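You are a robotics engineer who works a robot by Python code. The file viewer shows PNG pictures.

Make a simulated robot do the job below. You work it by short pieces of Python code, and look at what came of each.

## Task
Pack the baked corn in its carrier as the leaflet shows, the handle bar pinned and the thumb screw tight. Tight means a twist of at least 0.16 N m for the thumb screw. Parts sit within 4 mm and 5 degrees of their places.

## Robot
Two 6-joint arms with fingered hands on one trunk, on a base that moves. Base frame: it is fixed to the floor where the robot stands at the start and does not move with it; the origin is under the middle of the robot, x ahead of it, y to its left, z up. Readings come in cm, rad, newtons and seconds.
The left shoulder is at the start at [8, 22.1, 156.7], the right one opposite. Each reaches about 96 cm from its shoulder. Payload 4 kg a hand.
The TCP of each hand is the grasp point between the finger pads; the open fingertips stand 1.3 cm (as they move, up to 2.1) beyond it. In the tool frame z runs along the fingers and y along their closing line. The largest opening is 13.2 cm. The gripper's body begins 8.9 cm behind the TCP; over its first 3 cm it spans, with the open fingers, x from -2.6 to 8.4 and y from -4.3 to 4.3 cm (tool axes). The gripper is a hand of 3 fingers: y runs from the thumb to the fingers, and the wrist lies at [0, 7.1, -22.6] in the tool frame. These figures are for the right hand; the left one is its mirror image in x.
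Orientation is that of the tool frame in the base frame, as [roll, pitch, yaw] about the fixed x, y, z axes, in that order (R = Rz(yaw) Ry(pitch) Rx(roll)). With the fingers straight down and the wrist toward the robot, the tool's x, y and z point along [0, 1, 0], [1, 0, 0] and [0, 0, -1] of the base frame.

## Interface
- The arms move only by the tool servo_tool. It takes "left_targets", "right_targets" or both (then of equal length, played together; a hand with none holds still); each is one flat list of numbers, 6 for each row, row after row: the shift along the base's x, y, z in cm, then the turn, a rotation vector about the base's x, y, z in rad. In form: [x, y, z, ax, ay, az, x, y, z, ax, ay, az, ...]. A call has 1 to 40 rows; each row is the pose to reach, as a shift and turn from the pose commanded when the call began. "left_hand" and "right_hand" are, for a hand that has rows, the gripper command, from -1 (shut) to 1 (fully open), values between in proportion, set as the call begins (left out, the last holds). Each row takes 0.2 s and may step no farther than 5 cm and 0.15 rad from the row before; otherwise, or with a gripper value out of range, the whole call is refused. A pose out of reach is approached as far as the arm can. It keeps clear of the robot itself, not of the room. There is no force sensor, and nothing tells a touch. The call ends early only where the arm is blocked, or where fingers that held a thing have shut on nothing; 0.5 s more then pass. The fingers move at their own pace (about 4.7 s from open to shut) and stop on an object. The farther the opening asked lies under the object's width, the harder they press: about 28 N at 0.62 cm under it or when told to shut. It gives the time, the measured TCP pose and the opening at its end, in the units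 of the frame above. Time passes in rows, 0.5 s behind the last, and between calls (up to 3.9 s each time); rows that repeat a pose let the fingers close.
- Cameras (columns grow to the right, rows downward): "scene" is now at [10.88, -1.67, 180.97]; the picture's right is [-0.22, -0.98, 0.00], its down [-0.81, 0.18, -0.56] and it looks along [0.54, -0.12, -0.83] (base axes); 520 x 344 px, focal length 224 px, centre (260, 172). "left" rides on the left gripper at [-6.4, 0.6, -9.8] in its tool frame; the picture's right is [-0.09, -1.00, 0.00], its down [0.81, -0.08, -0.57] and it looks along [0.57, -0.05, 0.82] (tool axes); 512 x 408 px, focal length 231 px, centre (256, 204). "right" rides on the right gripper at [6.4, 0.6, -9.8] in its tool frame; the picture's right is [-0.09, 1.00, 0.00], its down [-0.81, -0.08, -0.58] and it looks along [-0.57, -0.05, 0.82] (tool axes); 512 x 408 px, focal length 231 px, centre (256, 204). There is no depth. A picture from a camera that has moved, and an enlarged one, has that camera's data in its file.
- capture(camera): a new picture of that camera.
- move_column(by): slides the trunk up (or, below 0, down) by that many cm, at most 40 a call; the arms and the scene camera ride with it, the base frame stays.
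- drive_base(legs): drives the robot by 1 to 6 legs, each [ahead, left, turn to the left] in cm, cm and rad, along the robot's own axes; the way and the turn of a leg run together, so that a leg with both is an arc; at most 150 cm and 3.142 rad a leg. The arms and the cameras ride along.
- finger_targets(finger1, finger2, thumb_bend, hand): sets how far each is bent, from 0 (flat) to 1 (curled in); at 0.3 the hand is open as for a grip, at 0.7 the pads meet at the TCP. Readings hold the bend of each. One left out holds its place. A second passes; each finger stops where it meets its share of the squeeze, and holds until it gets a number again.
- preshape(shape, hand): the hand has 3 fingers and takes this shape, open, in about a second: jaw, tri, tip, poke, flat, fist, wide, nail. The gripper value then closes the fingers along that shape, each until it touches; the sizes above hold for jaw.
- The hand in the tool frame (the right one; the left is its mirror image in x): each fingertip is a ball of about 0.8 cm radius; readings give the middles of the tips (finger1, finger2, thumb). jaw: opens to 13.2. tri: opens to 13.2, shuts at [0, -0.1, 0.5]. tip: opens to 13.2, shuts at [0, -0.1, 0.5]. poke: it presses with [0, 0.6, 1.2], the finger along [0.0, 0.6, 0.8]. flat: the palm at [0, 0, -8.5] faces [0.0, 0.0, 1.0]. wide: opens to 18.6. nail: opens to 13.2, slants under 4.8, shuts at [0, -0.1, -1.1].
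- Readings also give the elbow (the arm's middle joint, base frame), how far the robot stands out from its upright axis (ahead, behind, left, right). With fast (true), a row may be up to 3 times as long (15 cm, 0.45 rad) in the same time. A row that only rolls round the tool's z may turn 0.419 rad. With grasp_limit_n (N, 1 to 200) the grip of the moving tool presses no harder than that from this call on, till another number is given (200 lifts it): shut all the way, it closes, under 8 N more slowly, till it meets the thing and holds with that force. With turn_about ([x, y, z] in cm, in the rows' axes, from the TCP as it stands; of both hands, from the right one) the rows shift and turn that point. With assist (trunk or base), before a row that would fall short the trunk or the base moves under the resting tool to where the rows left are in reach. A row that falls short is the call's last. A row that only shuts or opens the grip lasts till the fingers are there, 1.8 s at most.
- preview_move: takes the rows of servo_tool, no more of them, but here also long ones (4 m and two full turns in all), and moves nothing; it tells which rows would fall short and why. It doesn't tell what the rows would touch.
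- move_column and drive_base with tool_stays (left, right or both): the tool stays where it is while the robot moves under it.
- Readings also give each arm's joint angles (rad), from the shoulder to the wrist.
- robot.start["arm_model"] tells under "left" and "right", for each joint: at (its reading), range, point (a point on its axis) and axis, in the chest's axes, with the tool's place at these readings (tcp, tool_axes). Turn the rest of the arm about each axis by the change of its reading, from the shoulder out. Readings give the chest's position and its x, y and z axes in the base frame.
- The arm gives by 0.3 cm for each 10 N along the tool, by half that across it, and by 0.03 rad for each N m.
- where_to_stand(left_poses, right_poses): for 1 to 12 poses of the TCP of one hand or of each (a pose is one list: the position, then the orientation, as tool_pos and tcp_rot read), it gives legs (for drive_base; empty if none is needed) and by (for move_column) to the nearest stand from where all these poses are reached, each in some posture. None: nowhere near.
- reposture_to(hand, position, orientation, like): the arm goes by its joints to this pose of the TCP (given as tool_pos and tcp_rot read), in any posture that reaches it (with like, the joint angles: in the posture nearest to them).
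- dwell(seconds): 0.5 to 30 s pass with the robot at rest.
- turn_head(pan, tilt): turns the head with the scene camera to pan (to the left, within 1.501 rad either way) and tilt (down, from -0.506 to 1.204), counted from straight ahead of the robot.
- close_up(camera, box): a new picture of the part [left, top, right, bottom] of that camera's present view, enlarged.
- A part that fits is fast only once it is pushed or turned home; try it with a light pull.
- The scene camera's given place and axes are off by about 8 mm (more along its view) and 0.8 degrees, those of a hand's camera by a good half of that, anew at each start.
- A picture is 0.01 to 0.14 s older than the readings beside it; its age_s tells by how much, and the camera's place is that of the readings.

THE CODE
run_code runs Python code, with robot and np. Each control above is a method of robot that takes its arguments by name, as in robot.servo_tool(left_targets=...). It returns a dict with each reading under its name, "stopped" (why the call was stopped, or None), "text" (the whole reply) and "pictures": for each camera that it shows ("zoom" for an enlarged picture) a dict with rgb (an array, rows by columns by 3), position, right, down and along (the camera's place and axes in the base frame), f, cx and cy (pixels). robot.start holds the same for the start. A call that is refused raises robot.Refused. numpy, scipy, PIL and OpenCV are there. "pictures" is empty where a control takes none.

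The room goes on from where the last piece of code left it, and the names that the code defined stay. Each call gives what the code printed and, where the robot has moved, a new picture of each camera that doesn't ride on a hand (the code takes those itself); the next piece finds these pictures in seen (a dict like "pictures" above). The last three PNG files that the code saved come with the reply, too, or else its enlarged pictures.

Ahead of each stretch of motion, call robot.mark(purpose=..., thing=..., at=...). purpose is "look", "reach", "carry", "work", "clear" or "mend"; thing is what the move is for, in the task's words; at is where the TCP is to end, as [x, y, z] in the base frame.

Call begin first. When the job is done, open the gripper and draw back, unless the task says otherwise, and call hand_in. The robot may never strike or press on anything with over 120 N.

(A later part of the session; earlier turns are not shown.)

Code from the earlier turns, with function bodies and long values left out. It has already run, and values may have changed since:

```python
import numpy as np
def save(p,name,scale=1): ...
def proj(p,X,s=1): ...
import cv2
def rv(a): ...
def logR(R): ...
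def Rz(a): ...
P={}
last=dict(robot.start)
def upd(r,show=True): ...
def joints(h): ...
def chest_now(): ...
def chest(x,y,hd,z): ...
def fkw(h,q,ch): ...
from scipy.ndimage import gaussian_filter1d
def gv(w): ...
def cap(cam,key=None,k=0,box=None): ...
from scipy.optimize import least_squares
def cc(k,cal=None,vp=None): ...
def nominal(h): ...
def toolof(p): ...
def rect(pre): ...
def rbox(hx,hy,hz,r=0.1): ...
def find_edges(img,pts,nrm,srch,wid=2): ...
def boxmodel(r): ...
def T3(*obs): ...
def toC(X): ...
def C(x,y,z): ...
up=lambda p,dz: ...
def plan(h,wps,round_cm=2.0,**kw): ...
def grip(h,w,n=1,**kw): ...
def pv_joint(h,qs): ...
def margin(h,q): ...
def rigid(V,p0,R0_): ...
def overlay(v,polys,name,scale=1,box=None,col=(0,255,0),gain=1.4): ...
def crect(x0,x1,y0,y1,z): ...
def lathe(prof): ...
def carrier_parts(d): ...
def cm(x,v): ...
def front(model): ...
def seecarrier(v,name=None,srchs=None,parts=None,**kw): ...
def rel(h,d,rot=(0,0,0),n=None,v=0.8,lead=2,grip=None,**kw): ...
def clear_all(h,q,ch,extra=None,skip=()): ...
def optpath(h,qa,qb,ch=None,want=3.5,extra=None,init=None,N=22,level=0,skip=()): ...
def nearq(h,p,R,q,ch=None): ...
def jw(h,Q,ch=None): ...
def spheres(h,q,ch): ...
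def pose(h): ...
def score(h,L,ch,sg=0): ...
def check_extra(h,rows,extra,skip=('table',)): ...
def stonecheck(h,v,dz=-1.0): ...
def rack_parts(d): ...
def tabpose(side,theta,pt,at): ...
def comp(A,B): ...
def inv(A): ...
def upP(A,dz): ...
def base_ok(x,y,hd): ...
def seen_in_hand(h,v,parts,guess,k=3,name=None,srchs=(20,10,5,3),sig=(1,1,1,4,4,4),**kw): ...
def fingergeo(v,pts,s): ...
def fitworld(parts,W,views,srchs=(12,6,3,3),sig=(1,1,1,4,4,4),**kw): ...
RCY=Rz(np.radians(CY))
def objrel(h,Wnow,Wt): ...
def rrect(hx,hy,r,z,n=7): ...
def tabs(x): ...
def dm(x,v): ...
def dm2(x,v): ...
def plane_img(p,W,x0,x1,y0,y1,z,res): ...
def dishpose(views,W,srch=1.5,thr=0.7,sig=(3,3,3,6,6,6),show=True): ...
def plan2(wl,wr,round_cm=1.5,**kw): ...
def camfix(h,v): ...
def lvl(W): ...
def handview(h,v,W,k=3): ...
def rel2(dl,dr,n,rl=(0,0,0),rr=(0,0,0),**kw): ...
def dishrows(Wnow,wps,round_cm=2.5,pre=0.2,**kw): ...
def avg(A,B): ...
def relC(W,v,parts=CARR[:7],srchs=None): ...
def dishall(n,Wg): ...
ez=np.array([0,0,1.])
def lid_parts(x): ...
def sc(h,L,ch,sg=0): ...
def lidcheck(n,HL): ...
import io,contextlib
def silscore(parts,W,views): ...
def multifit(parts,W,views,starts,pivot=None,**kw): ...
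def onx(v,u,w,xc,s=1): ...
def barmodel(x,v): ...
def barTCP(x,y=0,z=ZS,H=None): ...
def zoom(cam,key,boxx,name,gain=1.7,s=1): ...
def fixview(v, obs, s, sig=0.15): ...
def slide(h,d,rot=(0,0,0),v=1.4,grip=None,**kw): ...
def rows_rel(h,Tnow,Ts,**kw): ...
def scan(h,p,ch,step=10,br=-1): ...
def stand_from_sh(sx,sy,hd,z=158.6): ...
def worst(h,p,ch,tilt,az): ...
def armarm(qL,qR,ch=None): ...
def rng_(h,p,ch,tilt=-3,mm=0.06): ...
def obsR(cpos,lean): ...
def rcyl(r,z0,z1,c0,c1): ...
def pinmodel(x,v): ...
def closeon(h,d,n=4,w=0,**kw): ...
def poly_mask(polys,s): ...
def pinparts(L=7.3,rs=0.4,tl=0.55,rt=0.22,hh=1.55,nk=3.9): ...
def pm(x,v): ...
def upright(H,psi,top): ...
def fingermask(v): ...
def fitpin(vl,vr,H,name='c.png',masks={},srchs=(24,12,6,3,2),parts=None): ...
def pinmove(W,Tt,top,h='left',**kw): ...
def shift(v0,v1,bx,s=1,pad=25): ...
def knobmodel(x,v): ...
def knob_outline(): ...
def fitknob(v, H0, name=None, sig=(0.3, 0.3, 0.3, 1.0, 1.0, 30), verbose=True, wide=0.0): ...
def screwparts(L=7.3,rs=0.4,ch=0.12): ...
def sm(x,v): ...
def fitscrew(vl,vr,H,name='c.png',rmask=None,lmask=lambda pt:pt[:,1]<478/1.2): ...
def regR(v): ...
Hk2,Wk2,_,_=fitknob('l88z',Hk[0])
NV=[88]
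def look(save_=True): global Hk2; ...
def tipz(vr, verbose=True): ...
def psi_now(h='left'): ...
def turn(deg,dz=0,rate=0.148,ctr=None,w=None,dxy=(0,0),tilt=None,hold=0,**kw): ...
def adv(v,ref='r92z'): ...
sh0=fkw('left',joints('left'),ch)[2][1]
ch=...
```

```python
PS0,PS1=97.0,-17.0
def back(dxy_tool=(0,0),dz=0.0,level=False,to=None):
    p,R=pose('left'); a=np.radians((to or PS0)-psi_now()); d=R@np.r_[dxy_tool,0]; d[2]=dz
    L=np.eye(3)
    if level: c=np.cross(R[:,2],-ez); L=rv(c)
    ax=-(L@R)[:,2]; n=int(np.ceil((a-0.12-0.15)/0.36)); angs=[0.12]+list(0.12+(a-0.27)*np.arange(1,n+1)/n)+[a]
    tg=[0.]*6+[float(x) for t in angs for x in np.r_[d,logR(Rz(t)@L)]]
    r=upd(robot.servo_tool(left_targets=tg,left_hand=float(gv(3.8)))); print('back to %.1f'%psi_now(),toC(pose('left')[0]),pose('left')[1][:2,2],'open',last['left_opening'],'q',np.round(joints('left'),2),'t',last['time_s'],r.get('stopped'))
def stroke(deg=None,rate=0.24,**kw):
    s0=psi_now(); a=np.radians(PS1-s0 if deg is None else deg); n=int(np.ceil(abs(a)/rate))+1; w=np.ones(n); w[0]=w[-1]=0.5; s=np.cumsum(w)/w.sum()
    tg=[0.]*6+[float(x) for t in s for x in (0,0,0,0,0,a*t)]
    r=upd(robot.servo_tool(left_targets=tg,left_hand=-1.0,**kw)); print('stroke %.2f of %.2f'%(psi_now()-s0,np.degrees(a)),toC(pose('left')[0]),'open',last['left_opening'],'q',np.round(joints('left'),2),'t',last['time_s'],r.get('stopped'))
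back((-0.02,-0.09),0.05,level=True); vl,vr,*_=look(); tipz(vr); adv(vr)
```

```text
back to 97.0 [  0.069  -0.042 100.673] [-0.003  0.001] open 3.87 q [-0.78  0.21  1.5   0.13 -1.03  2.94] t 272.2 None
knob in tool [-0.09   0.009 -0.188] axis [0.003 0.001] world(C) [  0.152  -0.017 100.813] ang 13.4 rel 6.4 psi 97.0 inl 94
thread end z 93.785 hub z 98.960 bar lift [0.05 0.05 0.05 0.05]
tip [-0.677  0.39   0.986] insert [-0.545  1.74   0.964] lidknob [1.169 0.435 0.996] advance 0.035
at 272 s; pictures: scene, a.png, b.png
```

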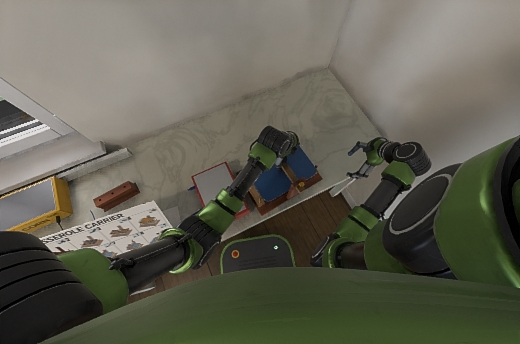

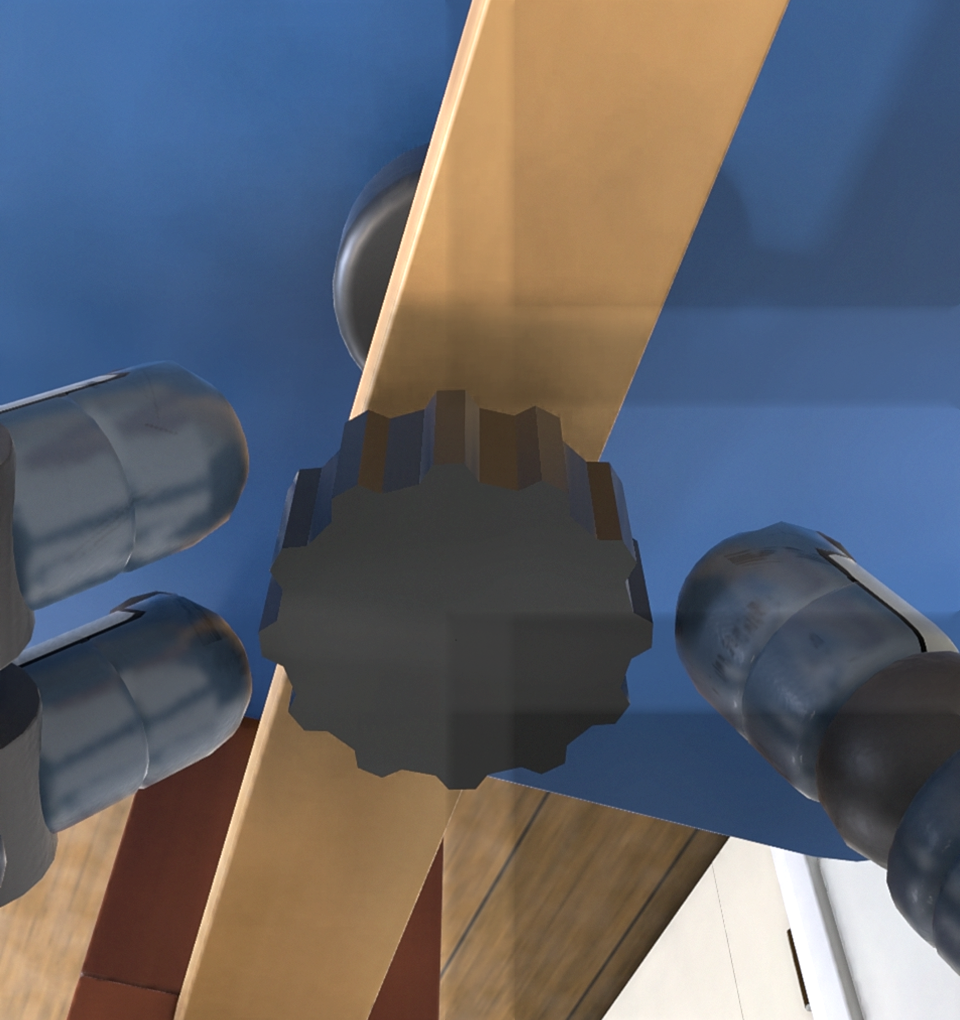

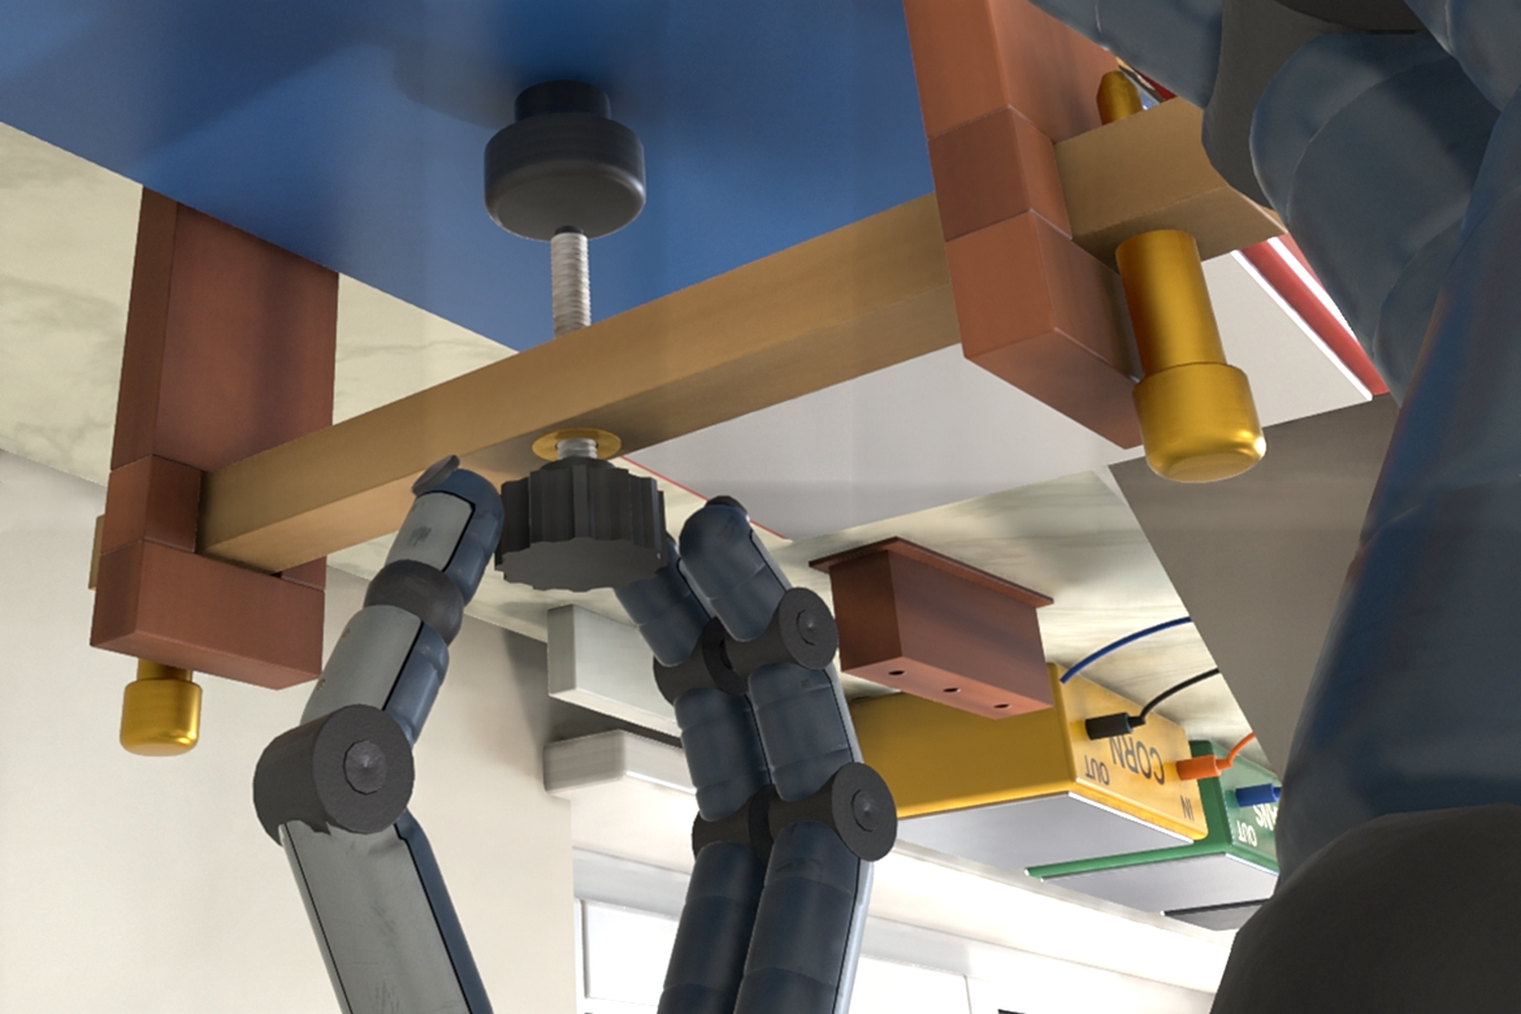

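```python
stroke(); vl,vr,*_=look(); tipz(vr); adv(vr)
back((0,0),-0.03); vl,vr,*_=look(); tipz(vr); adv(vr)
stroke(); vl,vr,*_=look(); tipz(vr); adv(vr)
```

```text
stroke -113.98 of -114.01 [  0.115  -0.07  100.745] open 2.51 q [-0.7   0.55  0.99  0.57 -1.96  1.  ] t 275.7 None
knob in tool [-0.041  0.065 -0.211] axis [0.007 0.003] world(C) [  0.103  -0.157 100.991] ang 19.3 rel 6.3 psi -17.0 inl 89
thread end z 93.825 hub z 98.960 bar lift [0.07 0.06 0.06 0.05]
tip [-6.786  1.018  0.989] insert [-6.606  3.844  0.939] lidknob [0.456 0.089 0.979] advance 0.069
back to 97.1 [  0.193  -0.065 100.633] [-0.005 -0.   ] open 3.76 q [-0.78  0.21  1.5   0.14 -1.02  2.94] t 278.7 None
knob in tool [-0.259  0.049 -0.228] axis [ 0.006 -0.001] world(C) [  0.413   0.03  100.812] ang 19.3 rel 12.2 psi 97.1 inl 95
thread end z 93.830 hub z 98.990 bar lift [0.06 0.06 0.06 0.05]
tip [-5.827  1.564  0.984] insert [-6.099  3.87   0.929] lidknob [1.359 0.523 0.996] advance 0.055
stroke -114.40 of -114.11 [  0.065  -0.034 100.518] open 2.58 q [-0.7   0.56  0.98  0.57 -1.96  1.  ] t 282.3 None
knob in tool [-0.241  0.085 -0.215] axis [ 0.007 -0.003] world(C) [  0.041  -0.26  100.699] ang 26.7 rel 14.0 psi -17.3 inl 91
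thread end z 93.785 hub z 98.945 bar lift [ 0.06  0.05 -0.02 -0.02]
tip [-8.119 -0.386  0.987] insert [-8.814  3.669  0.893] lidknob [1.338 0.689 0.976] advance 0.110
at 282 s; pictures: scene, a.png, b.png
```

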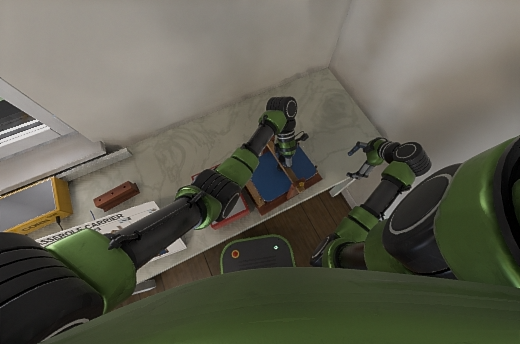

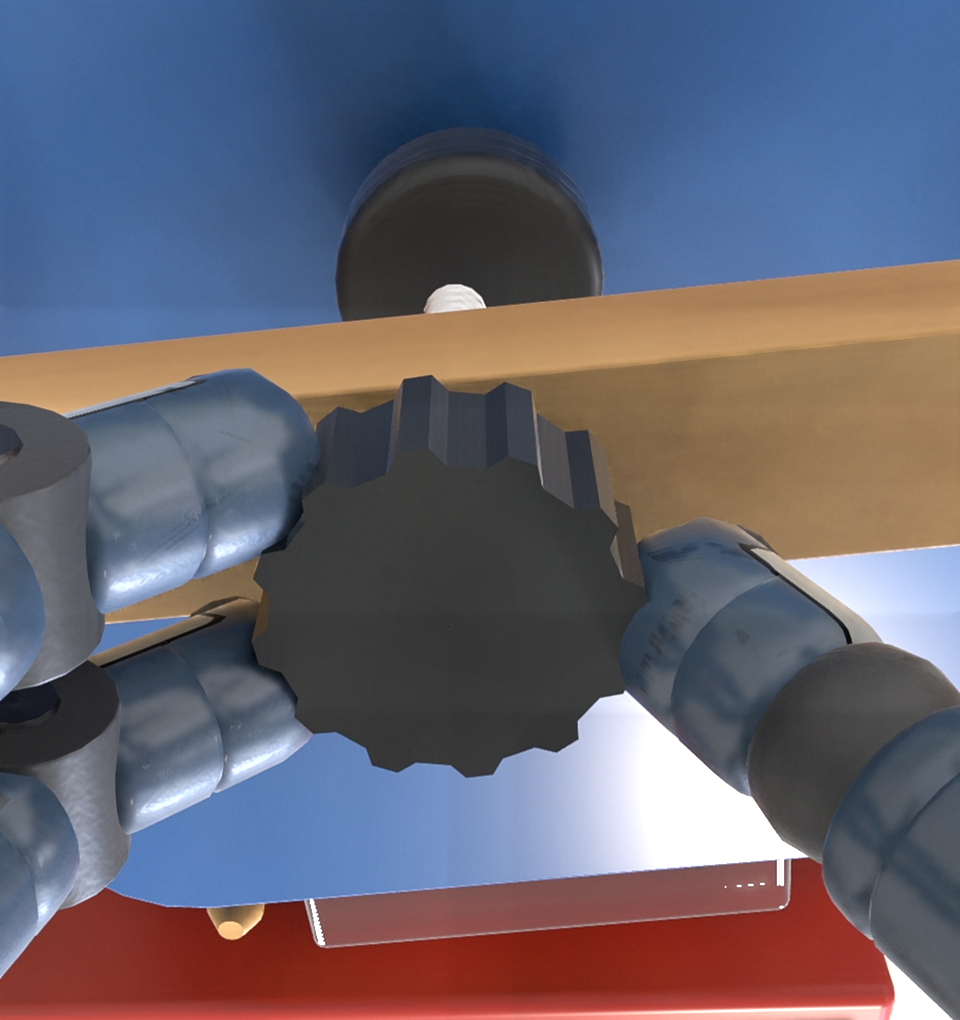

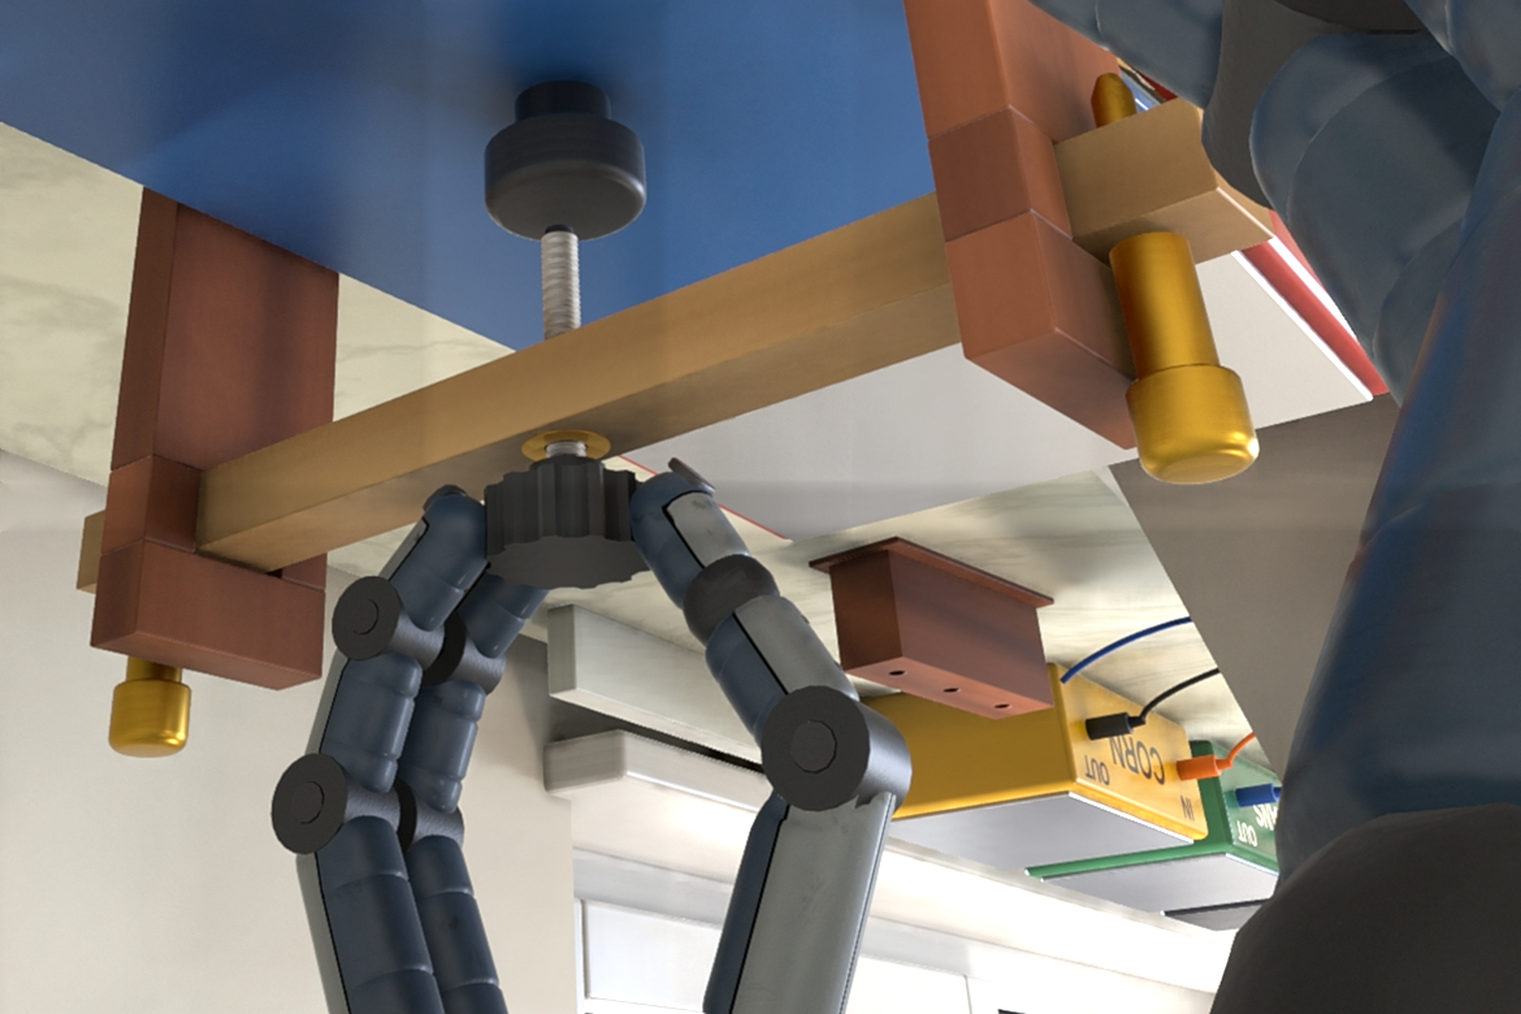

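```python
def barpos(v,verbose=True):
    # bar's shift (x, y at middle, yaw) from the right view, against r86z
    c0,c1=cc('r86z'),cc(v); F=[((0.006,0.013,98.4),(526,424,552,452)),((0.006,0.013,98.4),(600,422,626,448)),((14.52,-1.23,97.5),(78,505,97,595))]
    obs=[(np.array(X),proj(c0,C(*X))+shift('r86z',v,b,1.3,pad=14)[:2]) for X,b in F]
    xs=np.array([-9,-8,-6,-4,4,6,8,9.]); E=np.c_[xs,-1.19+0.013-0.0043*xs,0*xs+96.6]; Ew=np.array([C(*e) for e in E]); nr=np.tile([0,1.],(8,1))
    o0,_=find_edges(P['r86z']['rgb'],proj(c0,Ew),nr,8); o1,_=find_edges(P[v]['rgb'],proj(c1,Ew),nr,10); e1=proj(c1,Ew)+nr*(o1-o0)[:,None]; d=proj(c1,Ew[-1])-proj(c1,Ew[0]); n=np.array([d[1],-d[0]])/np.linalg.norm(d)
    mv=lambda X,t:C(X[0]+t[0],X[1]+t[1]+t[2]*X[0]/11,X[2]+t[3])
    f=lambda t:np.r_[np.concatenate([(proj(c1,mv(X,t))-uv)*(1 if X[0]<5 else 0.3) for X,uv in obs]),(proj(c1,np.array([mv(e,t) for e in E]))-e1)@n,t[3]/0.01]
    t=least_squares(f,np.zeros(4),loss='soft_l1').x
    if verbose: print(v,'bar',t+[0.006,0.013,-0.047,0])
    return t+[0.006,0.013,-0.047,0]
for n in range(88,NV[0]+1): barpos('r%dz'%n)
cap('left','l97f',k=3); x=seecarrier('l97f',parts=[1,2,3,4,5,6]); save(P['l97f'],'a.png')
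print(toC(toolof(P['l97f'])[0]-x[:3]))
```

```text
r88z bar [ 0.084  0.019 -0.043  0.001]
r89z bar [ 0.111  0.015 -0.044  0.   ]
r90z bar [ 0.15   0.015 -0.046 -0.   ]
r91z bar [-0.069  0.015 -0.052  0.001]
r92z bar [-0.099  0.044 -0.001  0.   ]
r93z bar [ 0.343  0.059  0.003 -0.002]
r94z bar [-0.002  0.061  0.008  0.   ]
r95z bar [-0.134  0.082  0.001  0.002]
r96z bar [-0.101  0.081  0.003  0.002]
r97z bar [-0.043  0.01  -0.078  0.002]
fit [-0.248 -0.254 -0.016 -0.08   0.169  0.041] n 281 inl 0.86
[  0.225   0.273 100.502]
at 282 s; pictures: a.png
```

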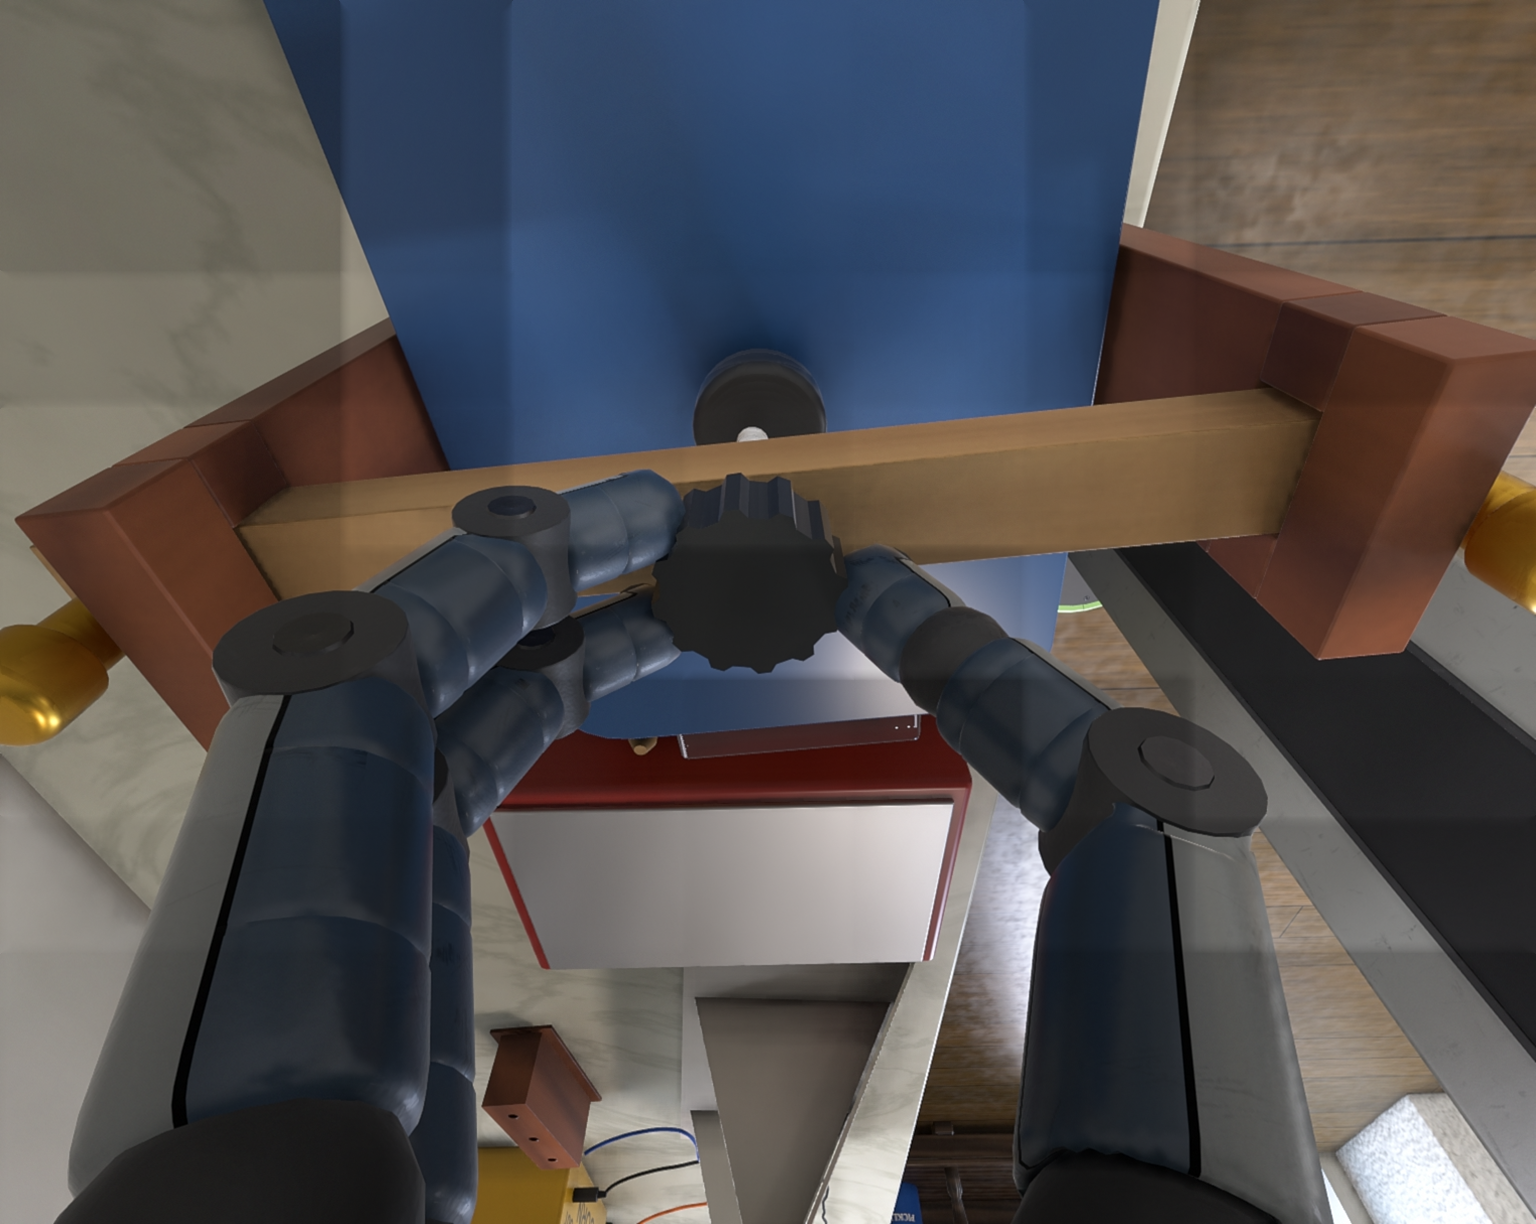

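```python
c92=cc('r92z'); J92=np.array([proj(c92,C(*(np.array([0,0,93.7])+e)))-proj(c92,C(0,0,93.7)) for e in np.eye(3)]).T; print(J92)
def screwpos(v):
    y=barpos(v,False)[1]; t=shift('r92z',v,(548,222,594,244),1.3,pad=28)[:2]-shift('r92z',v,(478,75,650,165),1.3)[:2]
    s=np.linalg.solve(J92[:,[0,2]],t-J92[:,1]*(y-0.044)); return np.array([-0.10+s[0],y,s[1]])
for n in range(92,NV[0]+1): print(n,screwpos('r%dz'%n))
LOG=[]
def obs():
    with contextlib.redirect_stdout(io.StringIO()): vl,vr,W,ang,rl=look()
    s=screwpos(vr); e=RCY.T@pose('left')[1]@np.r_[Hk2[0][:2],0]; a,b=regR(vr)
    o=dict(v=NV[0],s=s,e=e[:2],kz=Hk2[0][2],ang=ang,rel=rl,tcp=s[:2]-e[:2],psi=psi_now()); LOG.append(o)
    print('  #%d screw'%NV[0],s,'knob in tool',Hk2[0],'ang %.1f rel %.1f'%(ang,rl),'posts px',np.round(a[:2],1),np.round(b[:2],1)); return o
def rollcall(pre,angs,ds,g,**kw):
    mk=lambda ds:[float(x) for d in pre for x in np.r_[d,0,0,0]]+[float(x) for a,d in zip(angs,ds) for x in np.r_[d,0,0,a]]
    try: r=robot.servo_tool(left_targets=mk(ds),left_hand=float(g),**kw)
    except robot.Refused as ex:
        print('refused:',ex); mid=(ds[0]+ds[-1])/2; r=robot.servo_tool(left_targets=mk([mid]*(len(ds)-1)+[ds[-1]]),left_hand=float(g),**kw)
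    upd(r); print('psi %.1f'%psi_now(),'open',last['left_opening'],'q',np.round(joints('left'),2),'t',last['time_s'],r.get('stopped')); return r
DR=np.array([0.27,0.18])
def ramp(a,rate):
    n=int(np.ceil((abs(a)-0.24)/rate)); w=np.r_[0.12,np.full(n,(abs(a)-0.24)/n),0.12]; return np.cumsum(w)/w.sum()
def back2(o,to=None):
    a=np.radians((to or PS0)-psi_now()); s=ramp(a,0.36); d=RCY@np.r_[o['e']+DR*a/2,-(o['kz']+0.2)-0.03]
    return rollcall([np.zeros(3)],a*s,[d*t for t in s],gv(3.8))
def stroke2(o,deg=None,rate=0.23,**kw):
    a=np.radians(PS1-psi_now() if deg is None else deg); s=ramp(a,rate); d0=RCY@np.r_[o['e'],-(o['kz']+0.2)]; d=RCY@np.r_[(-DR-0.6*(o['s'][:2]-[0,0.01]))*abs(a)/2,a/2/np.pi*0.125]
    o['cmd']=(RCY.T@(d0+d))[:2]
    return rollcall([d0,d0,d0],a*s,[d0+d*t for t in s],-1,**kw)
o=obs(); back2(o); o=obs(); stroke2(o); o2=obs(); print('drift',o2['tcp']-o['tcp']-o['cmd'])
```

```text
[[-26.386  22.375   1.184]
 [ 11.19   11.589  31.905]]
92 [-0.1    0.044  0.001]
93 [-0.033  0.059 -0.049]
94 [-0.02   0.061 -0.045]
95 [ 0.185  0.082 -0.099]
96 [ 0.193  0.081 -0.094]
97 [ 0.205  0.01  -0.142]
  #98 screw [ 0.206  0.011 -0.142] knob in tool [-0.239  0.085 -0.213] ang 26.7 rel 14.0 posts px [-0.5  0.1] [0.7 0.2]
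psi 97.1 open 3.76 q [-0.77  0.22  1.5   0.14 -1.02  2.93] t 285.2 None
  #99 screw [ 0.226 -0.005 -0.146] knob in tool [ 0.07   0.051 -0.161] ang 26.8 rel 19.7 posts px [-1.  -0.1] [ 0.1 -0.1]
psi -17.1 open 2.58 q [-0.71  0.56  0.98  0.57 -1.95  1.  ] t 289.2 None
  #100 screw [ 0.044  0.011 -0.172] knob in tool [ 0.018  0.091 -0.257] ang 4.0 rel 21.1 posts px [0.1 0.5] [0.6 0.9]
drift [0.129 0.187]
at 289 s; pictures: scene, a.png, b.png
```

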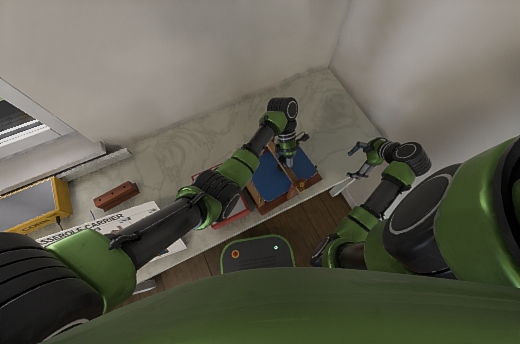

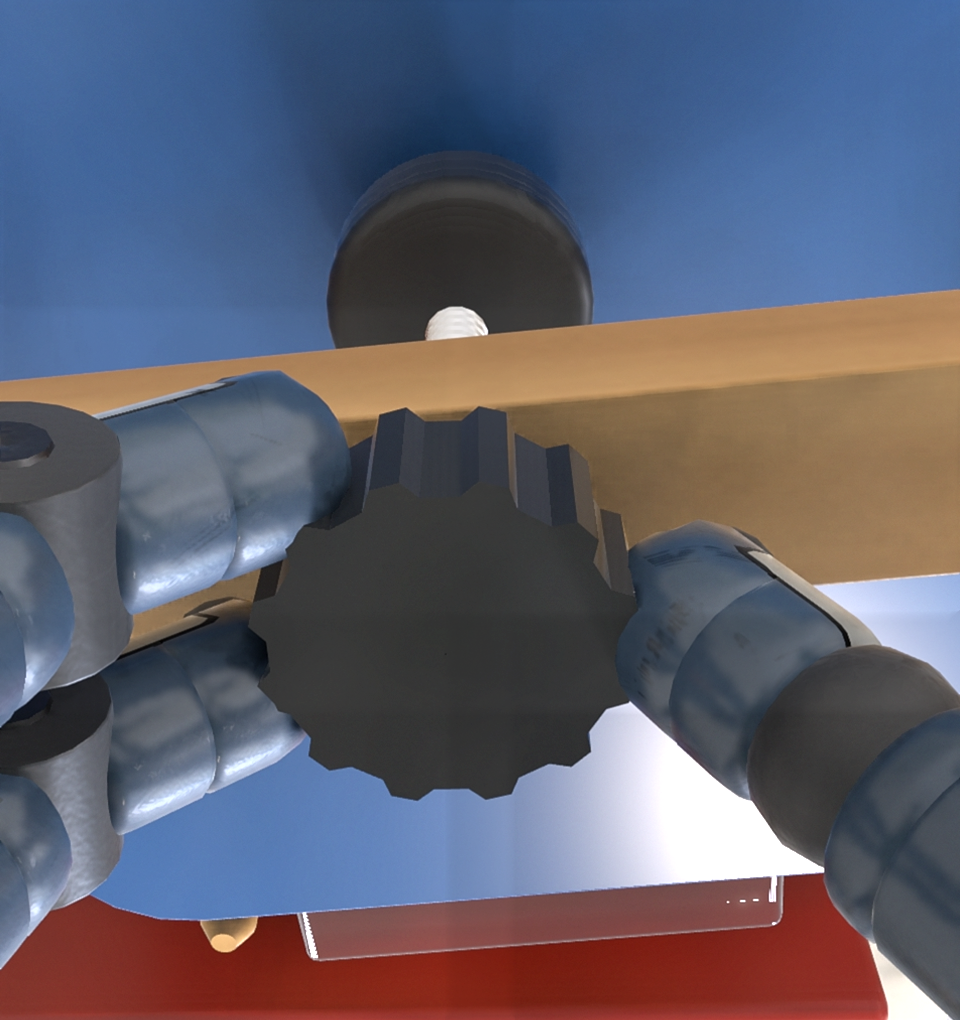

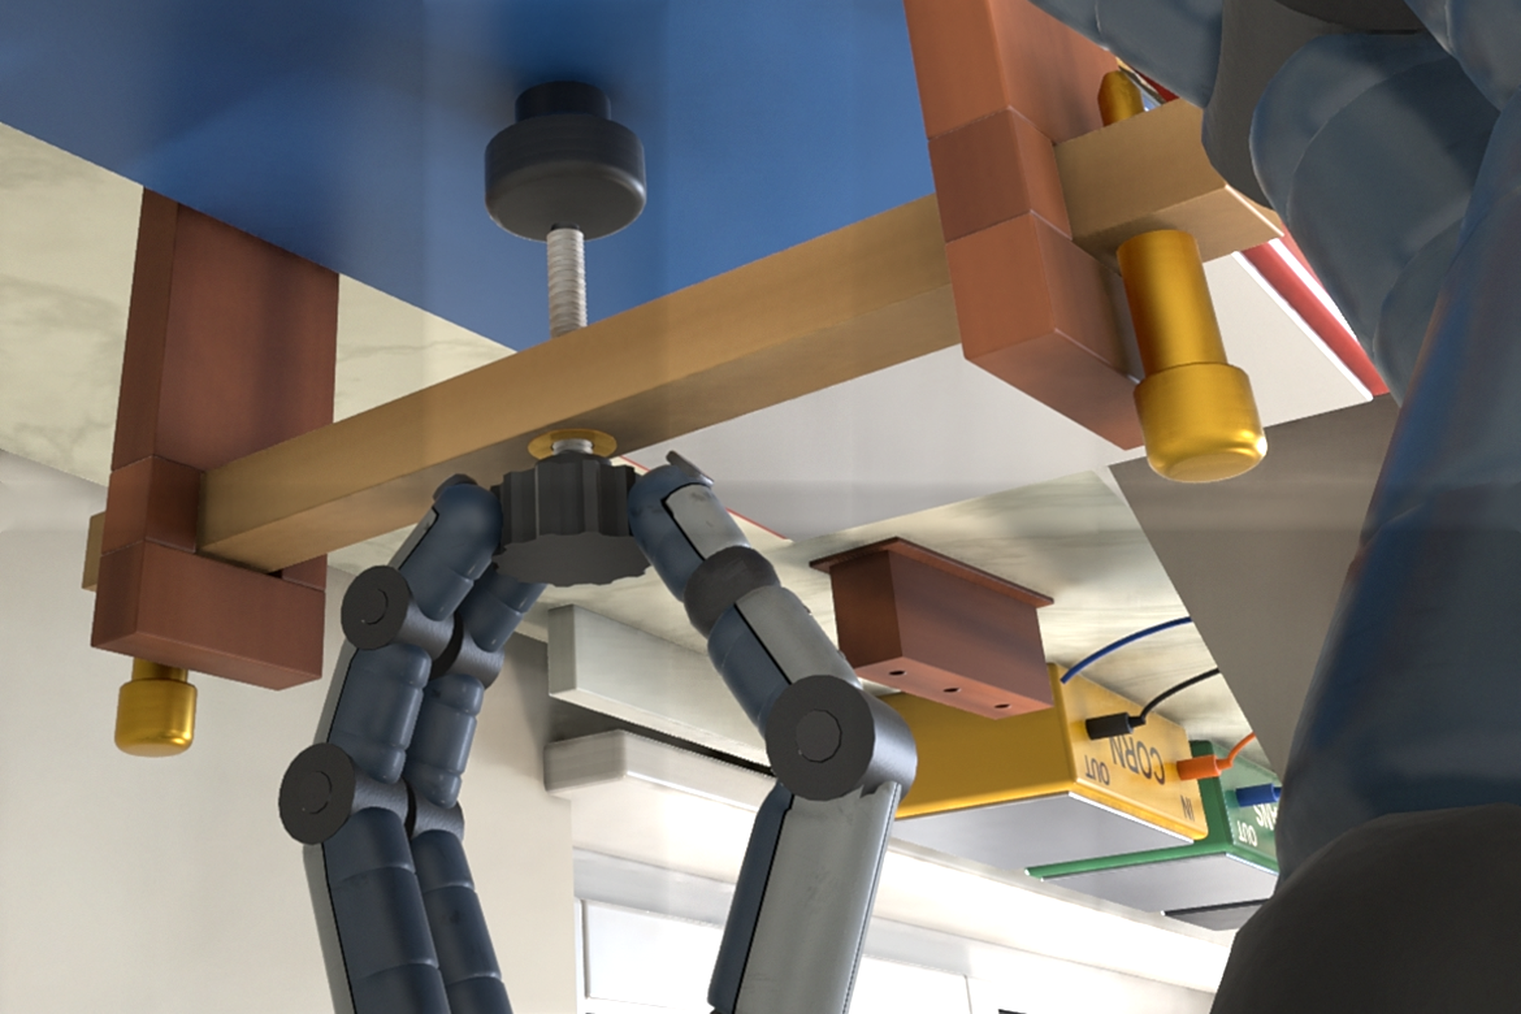

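```python
DR=np.array([0.17,0.18]); KZ=-0.14
def back2(o,to=None):
    a=np.radians((to or PS0)-psi_now()); s=ramp(a,0.36); d=RCY@np.r_[o['e']+DR*a/2,-(o['kz']-KZ)-0.04]
    return rollcall([np.zeros(3)],a*s,[d*t for t in s],gv(3.8))
def stroke2(o,deg=None,rate=0.23,**kw):
    a=np.radians(PS1-psi_now() if deg is None else deg); s=ramp(a,rate); d0=RCY@np.r_[o['e'],-(o['kz']-KZ)*0.7]; d=RCY@np.r_[(-DR-0.6*(o['s'][:2]-[0,0.01]))*abs(a)/2,a/2/np.pi*0.06]
    o['cmd']=(RCY.T@(d0+d))[:2]
    return rollcall([d0,d0,d0],a*s,[d0+d*t for t in s],-1,**kw)
def cycles(n):
    global o,o2
    for i in range(n):
        back2(o2); o=obs()
        if np.abs(o['e']).max()>0.35: print('off centre'); return
        stroke2(o); o2=obs(); sl=(o2['rel']-o['rel']+3)%30-3; ad=o['s'][2]-o2['s'][2]; print('=== drift',o2['tcp']-o['tcp']-o['cmd'],'slip %.1f adv %.3f'%(sl,ad))
        if sl>3.5 or ad<0.012: return
cycles(4)
```

```text
psi 97.0 open 3.78 q [-0.78  0.21  1.5   0.13 -1.02  2.94] t 292.3 None
  #101 screw [ 0.075  0.017 -0.174] knob in tool [-0.043  0.056 -0.085] ang 4.0 rel 27.1 posts px [-0.1  0.1] [0.8 0.2]
psi -17.0 open 2.5 q [-0.7   0.56  0.98  0.57 -1.95  1.  ] t 296.3 None
  #102 screw [ 0.014  0.062 -0.2  ] knob in tool [ 0.005  0.015 -0.206] ang 10.8 rel 27.8 posts px [0.3 0.5] [-0.3  0.7]
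=== drift [0.137 0.226] slip 0.8 adv 0.026
psi 97.0 open 3.8 q [-0.78  0.21  1.5   0.13 -1.02  2.94] t 299.5 None
  #103 screw [ 0.03   0.062 -0.193] knob in tool [ 0.01   0.018 -0.126] ang 10.7 rel 3.8 posts px [1.  0.5] [0.9 0.3]
psi -17.1 open 2.62 q [-0.7   0.56  0.98  0.57 -1.95  1.  ] t 303.6 None
  #104 screw [ 0.018  0.006 -0.265] knob in tool [-0.031  0.037 -0.179] ang 16.7 rel 3.8 posts px [-0.8 -0.2] [-0.9  0.2]
=== drift [0.145 0.191] slip 0.0 adv 0.072
psi 97.1 open 3.87 q [-0.78  0.21  1.5   0.13 -1.02  2.94] t 306.7 None
  #105 screw [ 0.04   0.005 -0.257] knob in tool [ 0.003  0.01  -0.097] ang 16.8 rel 9.7 posts px [-0.1  0.2] [0.9 0.2]
psi -17.0 open 2.73 q [-0.7   0.56  0.97  0.57 -1.95  1.  ] t 310.8 None
  #106 screw [ 0.007  0.028 -0.286] knob in tool [ 0.053 -0.051 -0.226] ang 23.9 rel 10.9 posts px [0.4 0.4] [0.8 0.5]
=== drift [0.2   0.137] slip 1.2 adv 0.029
psi 97.0 open 3.88 q [-0.78  0.21  1.5   0.13 -1.02  2.94] t 313.7 None
  #107 screw [ 0.021  0.032 -0.282] knob in tool [-0.087  0.036 -0.05 ] ang 23.9 rel 16.9 posts px [0.8 0.6] [1.2 0.4]
psi -17.2 open 2.62 q [-0.7   0.55  0.98  0.57 -1.95  1.  ] t 317.0 None
  #108 screw [-0.067  0.102 -0.366] knob in tool [-0.054 -0.174 -0.202] ang 14.6 rel 1.8 posts px [1.  0.4] [0.3 0.2]
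=== drift [0.274 0.281] slip 14.9 adv 0.084
at 317 s; pictures: scene, a.png, b.png
```

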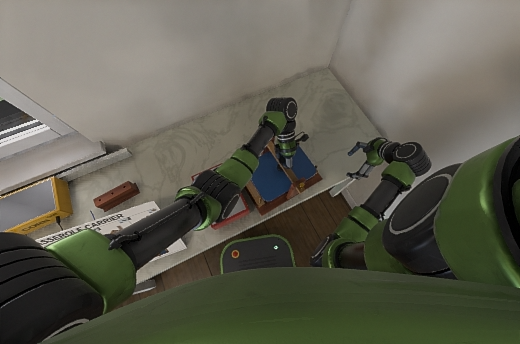

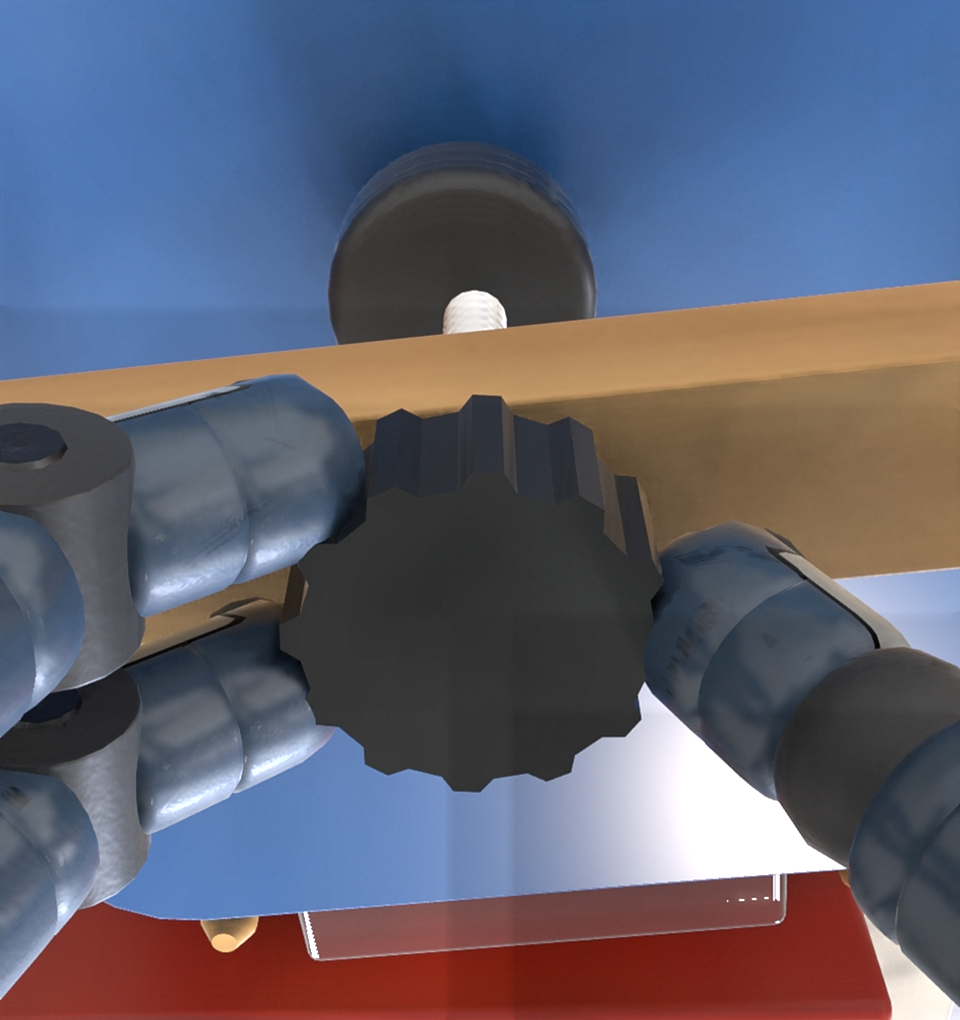

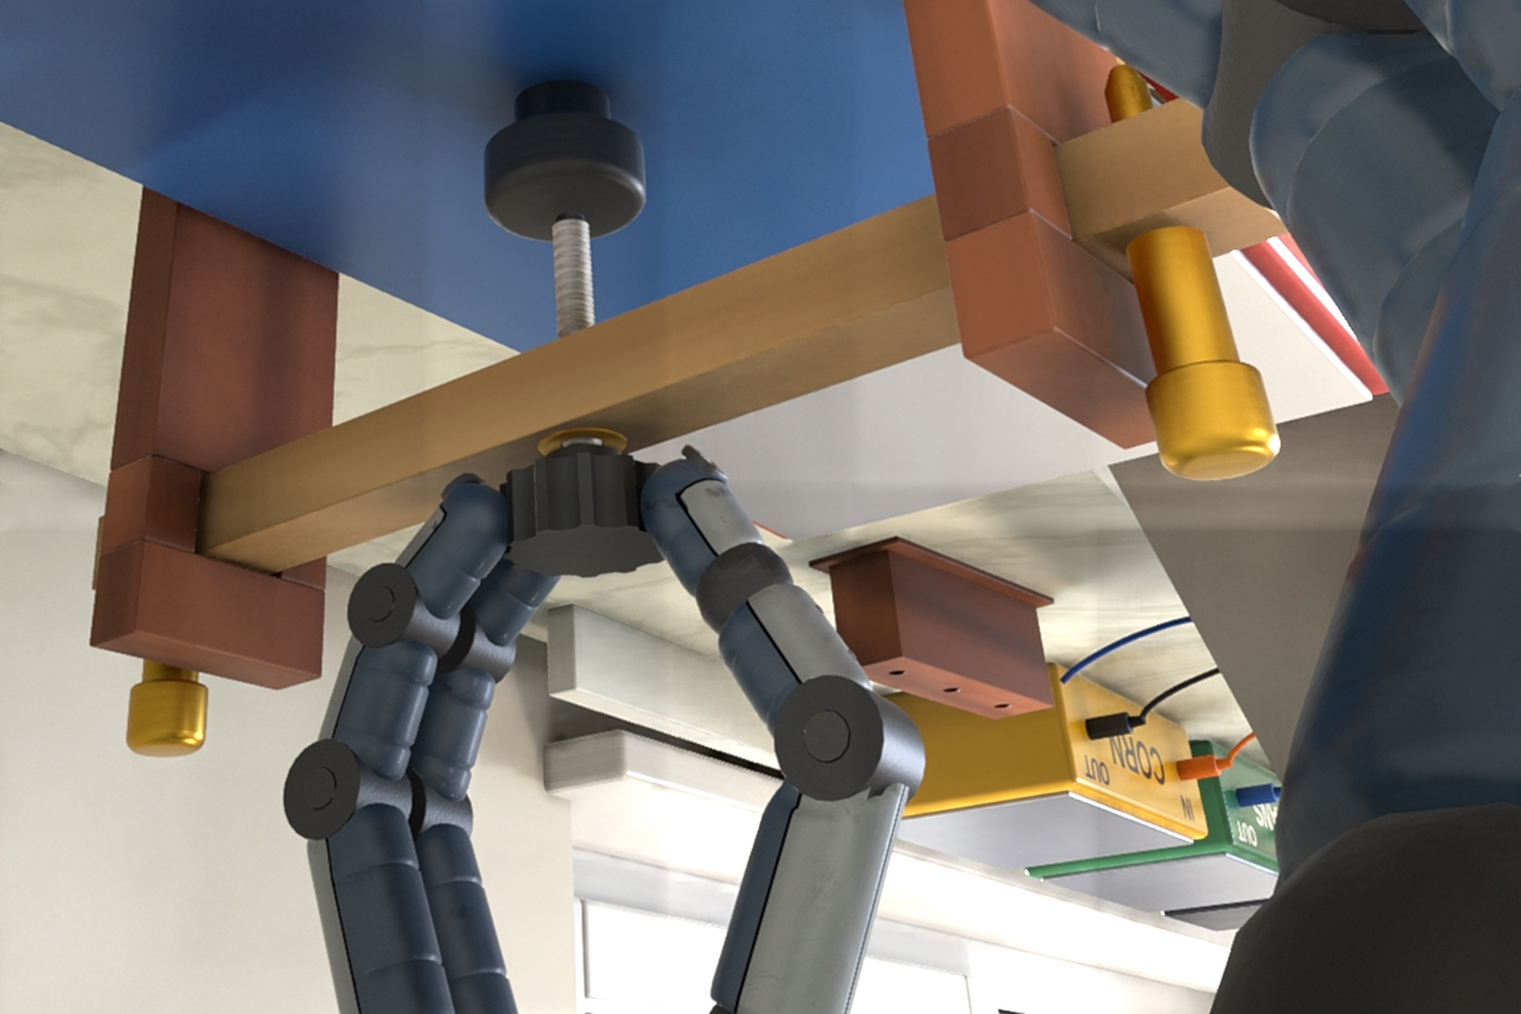

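```python
def stroke2(o,deg=None,rate=0.23,**kw):
    a=np.radians(PS1-psi_now() if deg is None else deg); s=ramp(a,rate); d0=RCY@np.r_[o['e'],-(o['kz']-KZ)*0.7]; d=RCY@np.r_[(-DR-0.6*(o['s'][:2]-[0,0.01]))*abs(a)/2,a/2/np.pi*0.06]
    o['cmd']=(RCY.T@(d0+d))[:2]; d1=d0*min(1,0.045/np.linalg.norm(d0))
    return rollcall([d1] if np.linalg.norm(d0)<0.15 else [d0]*6,a*s,[(d1+(d0-d1+d)*t if np.linalg.norm(d0)<0.15 else d0+d*t) for t in s],-1,**kw)
def back2(o,to=None):
    a=np.radians((to or PS0)-psi_now()); s=ramp(a,0.36); d=RCY@np.r_[o['e']+DR*a/2,-(o['kz']-KZ)-0.08]
    return rollcall([np.zeros(3)],a*s,[d*t for t in s],gv(3.8))
cycles(3)
```

```text
psi 97.2 open 3.9 q [-0.78  0.21  1.5   0.13 -1.02  2.95] t 319.8 None
  #109 screw [-0.159  0.05  -0.316] knob in tool [-0.02   0.031 -0.118] ang 14.6 rel 7.4 posts px [1.2 0.7] [0.6 0.5]
psi -17.1 open 2.55 q [-0.7   0.55  0.98  0.57 -1.95  1.  ] t 323.7 None
  #110 screw [-0.231  0.063 -0.36 ] knob in tool [-0.013 -0.16  -0.176] ang 21.0 rel 8.2 posts px [1.1 0.7] [1.  0.5]
=== drift [0.162 0.198] slip 0.8 adv 0.044
psi 96.9 open 3.84 q [-0.78  0.21  1.5   0.14 -1.02  2.94] t 326.6 None
  #111 screw [-0.226  0.063 -0.358] knob in tool [-0.002 -0.004 -0.125] ang 21.0 rel 14.1 posts px [1.1 0.7] [0.9 0.6]
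psi -16.7 open 2.53 q [-0.7   0.55  0.98  0.57 -1.94  1.  ] t 330.2 None
  #112 screw [-0.102  0.074 -0.411] knob in tool [-0.017 -0.061 -0.197] ang 29.8 rel 16.5 posts px [0.3 0.2] [-0.6  0.3]
=== drift [0.221 0.226] slip 2.4 adv 0.052
psi 97.1 open 3.81 q [-0.78  0.21  1.5   0.13 -1.02  2.94] t 333.0 None
  #113 screw [-0.112  0.058 -0.396] knob in tool [-0.025 -0.035 -0.147] ang 29.7 rel 22.6 posts px [0.9 0.4] [0.6 0.2]
psi -17.1 open 2.66 q [-0.7   0.56  0.97  0.57 -1.94  1.  ] t 336.6 None
  #114 screw [-0.022  0.002 -0.473] knob in tool [-0.018 -0.014 -0.217] ang 6.7 rel 23.9 posts px [-0.8 -0.1] [-0.3  0.2]
=== drift [0.209 0.167] slip 1.3 adv 0.077
at 337 s; pictures: scene, a.png, b.png
```

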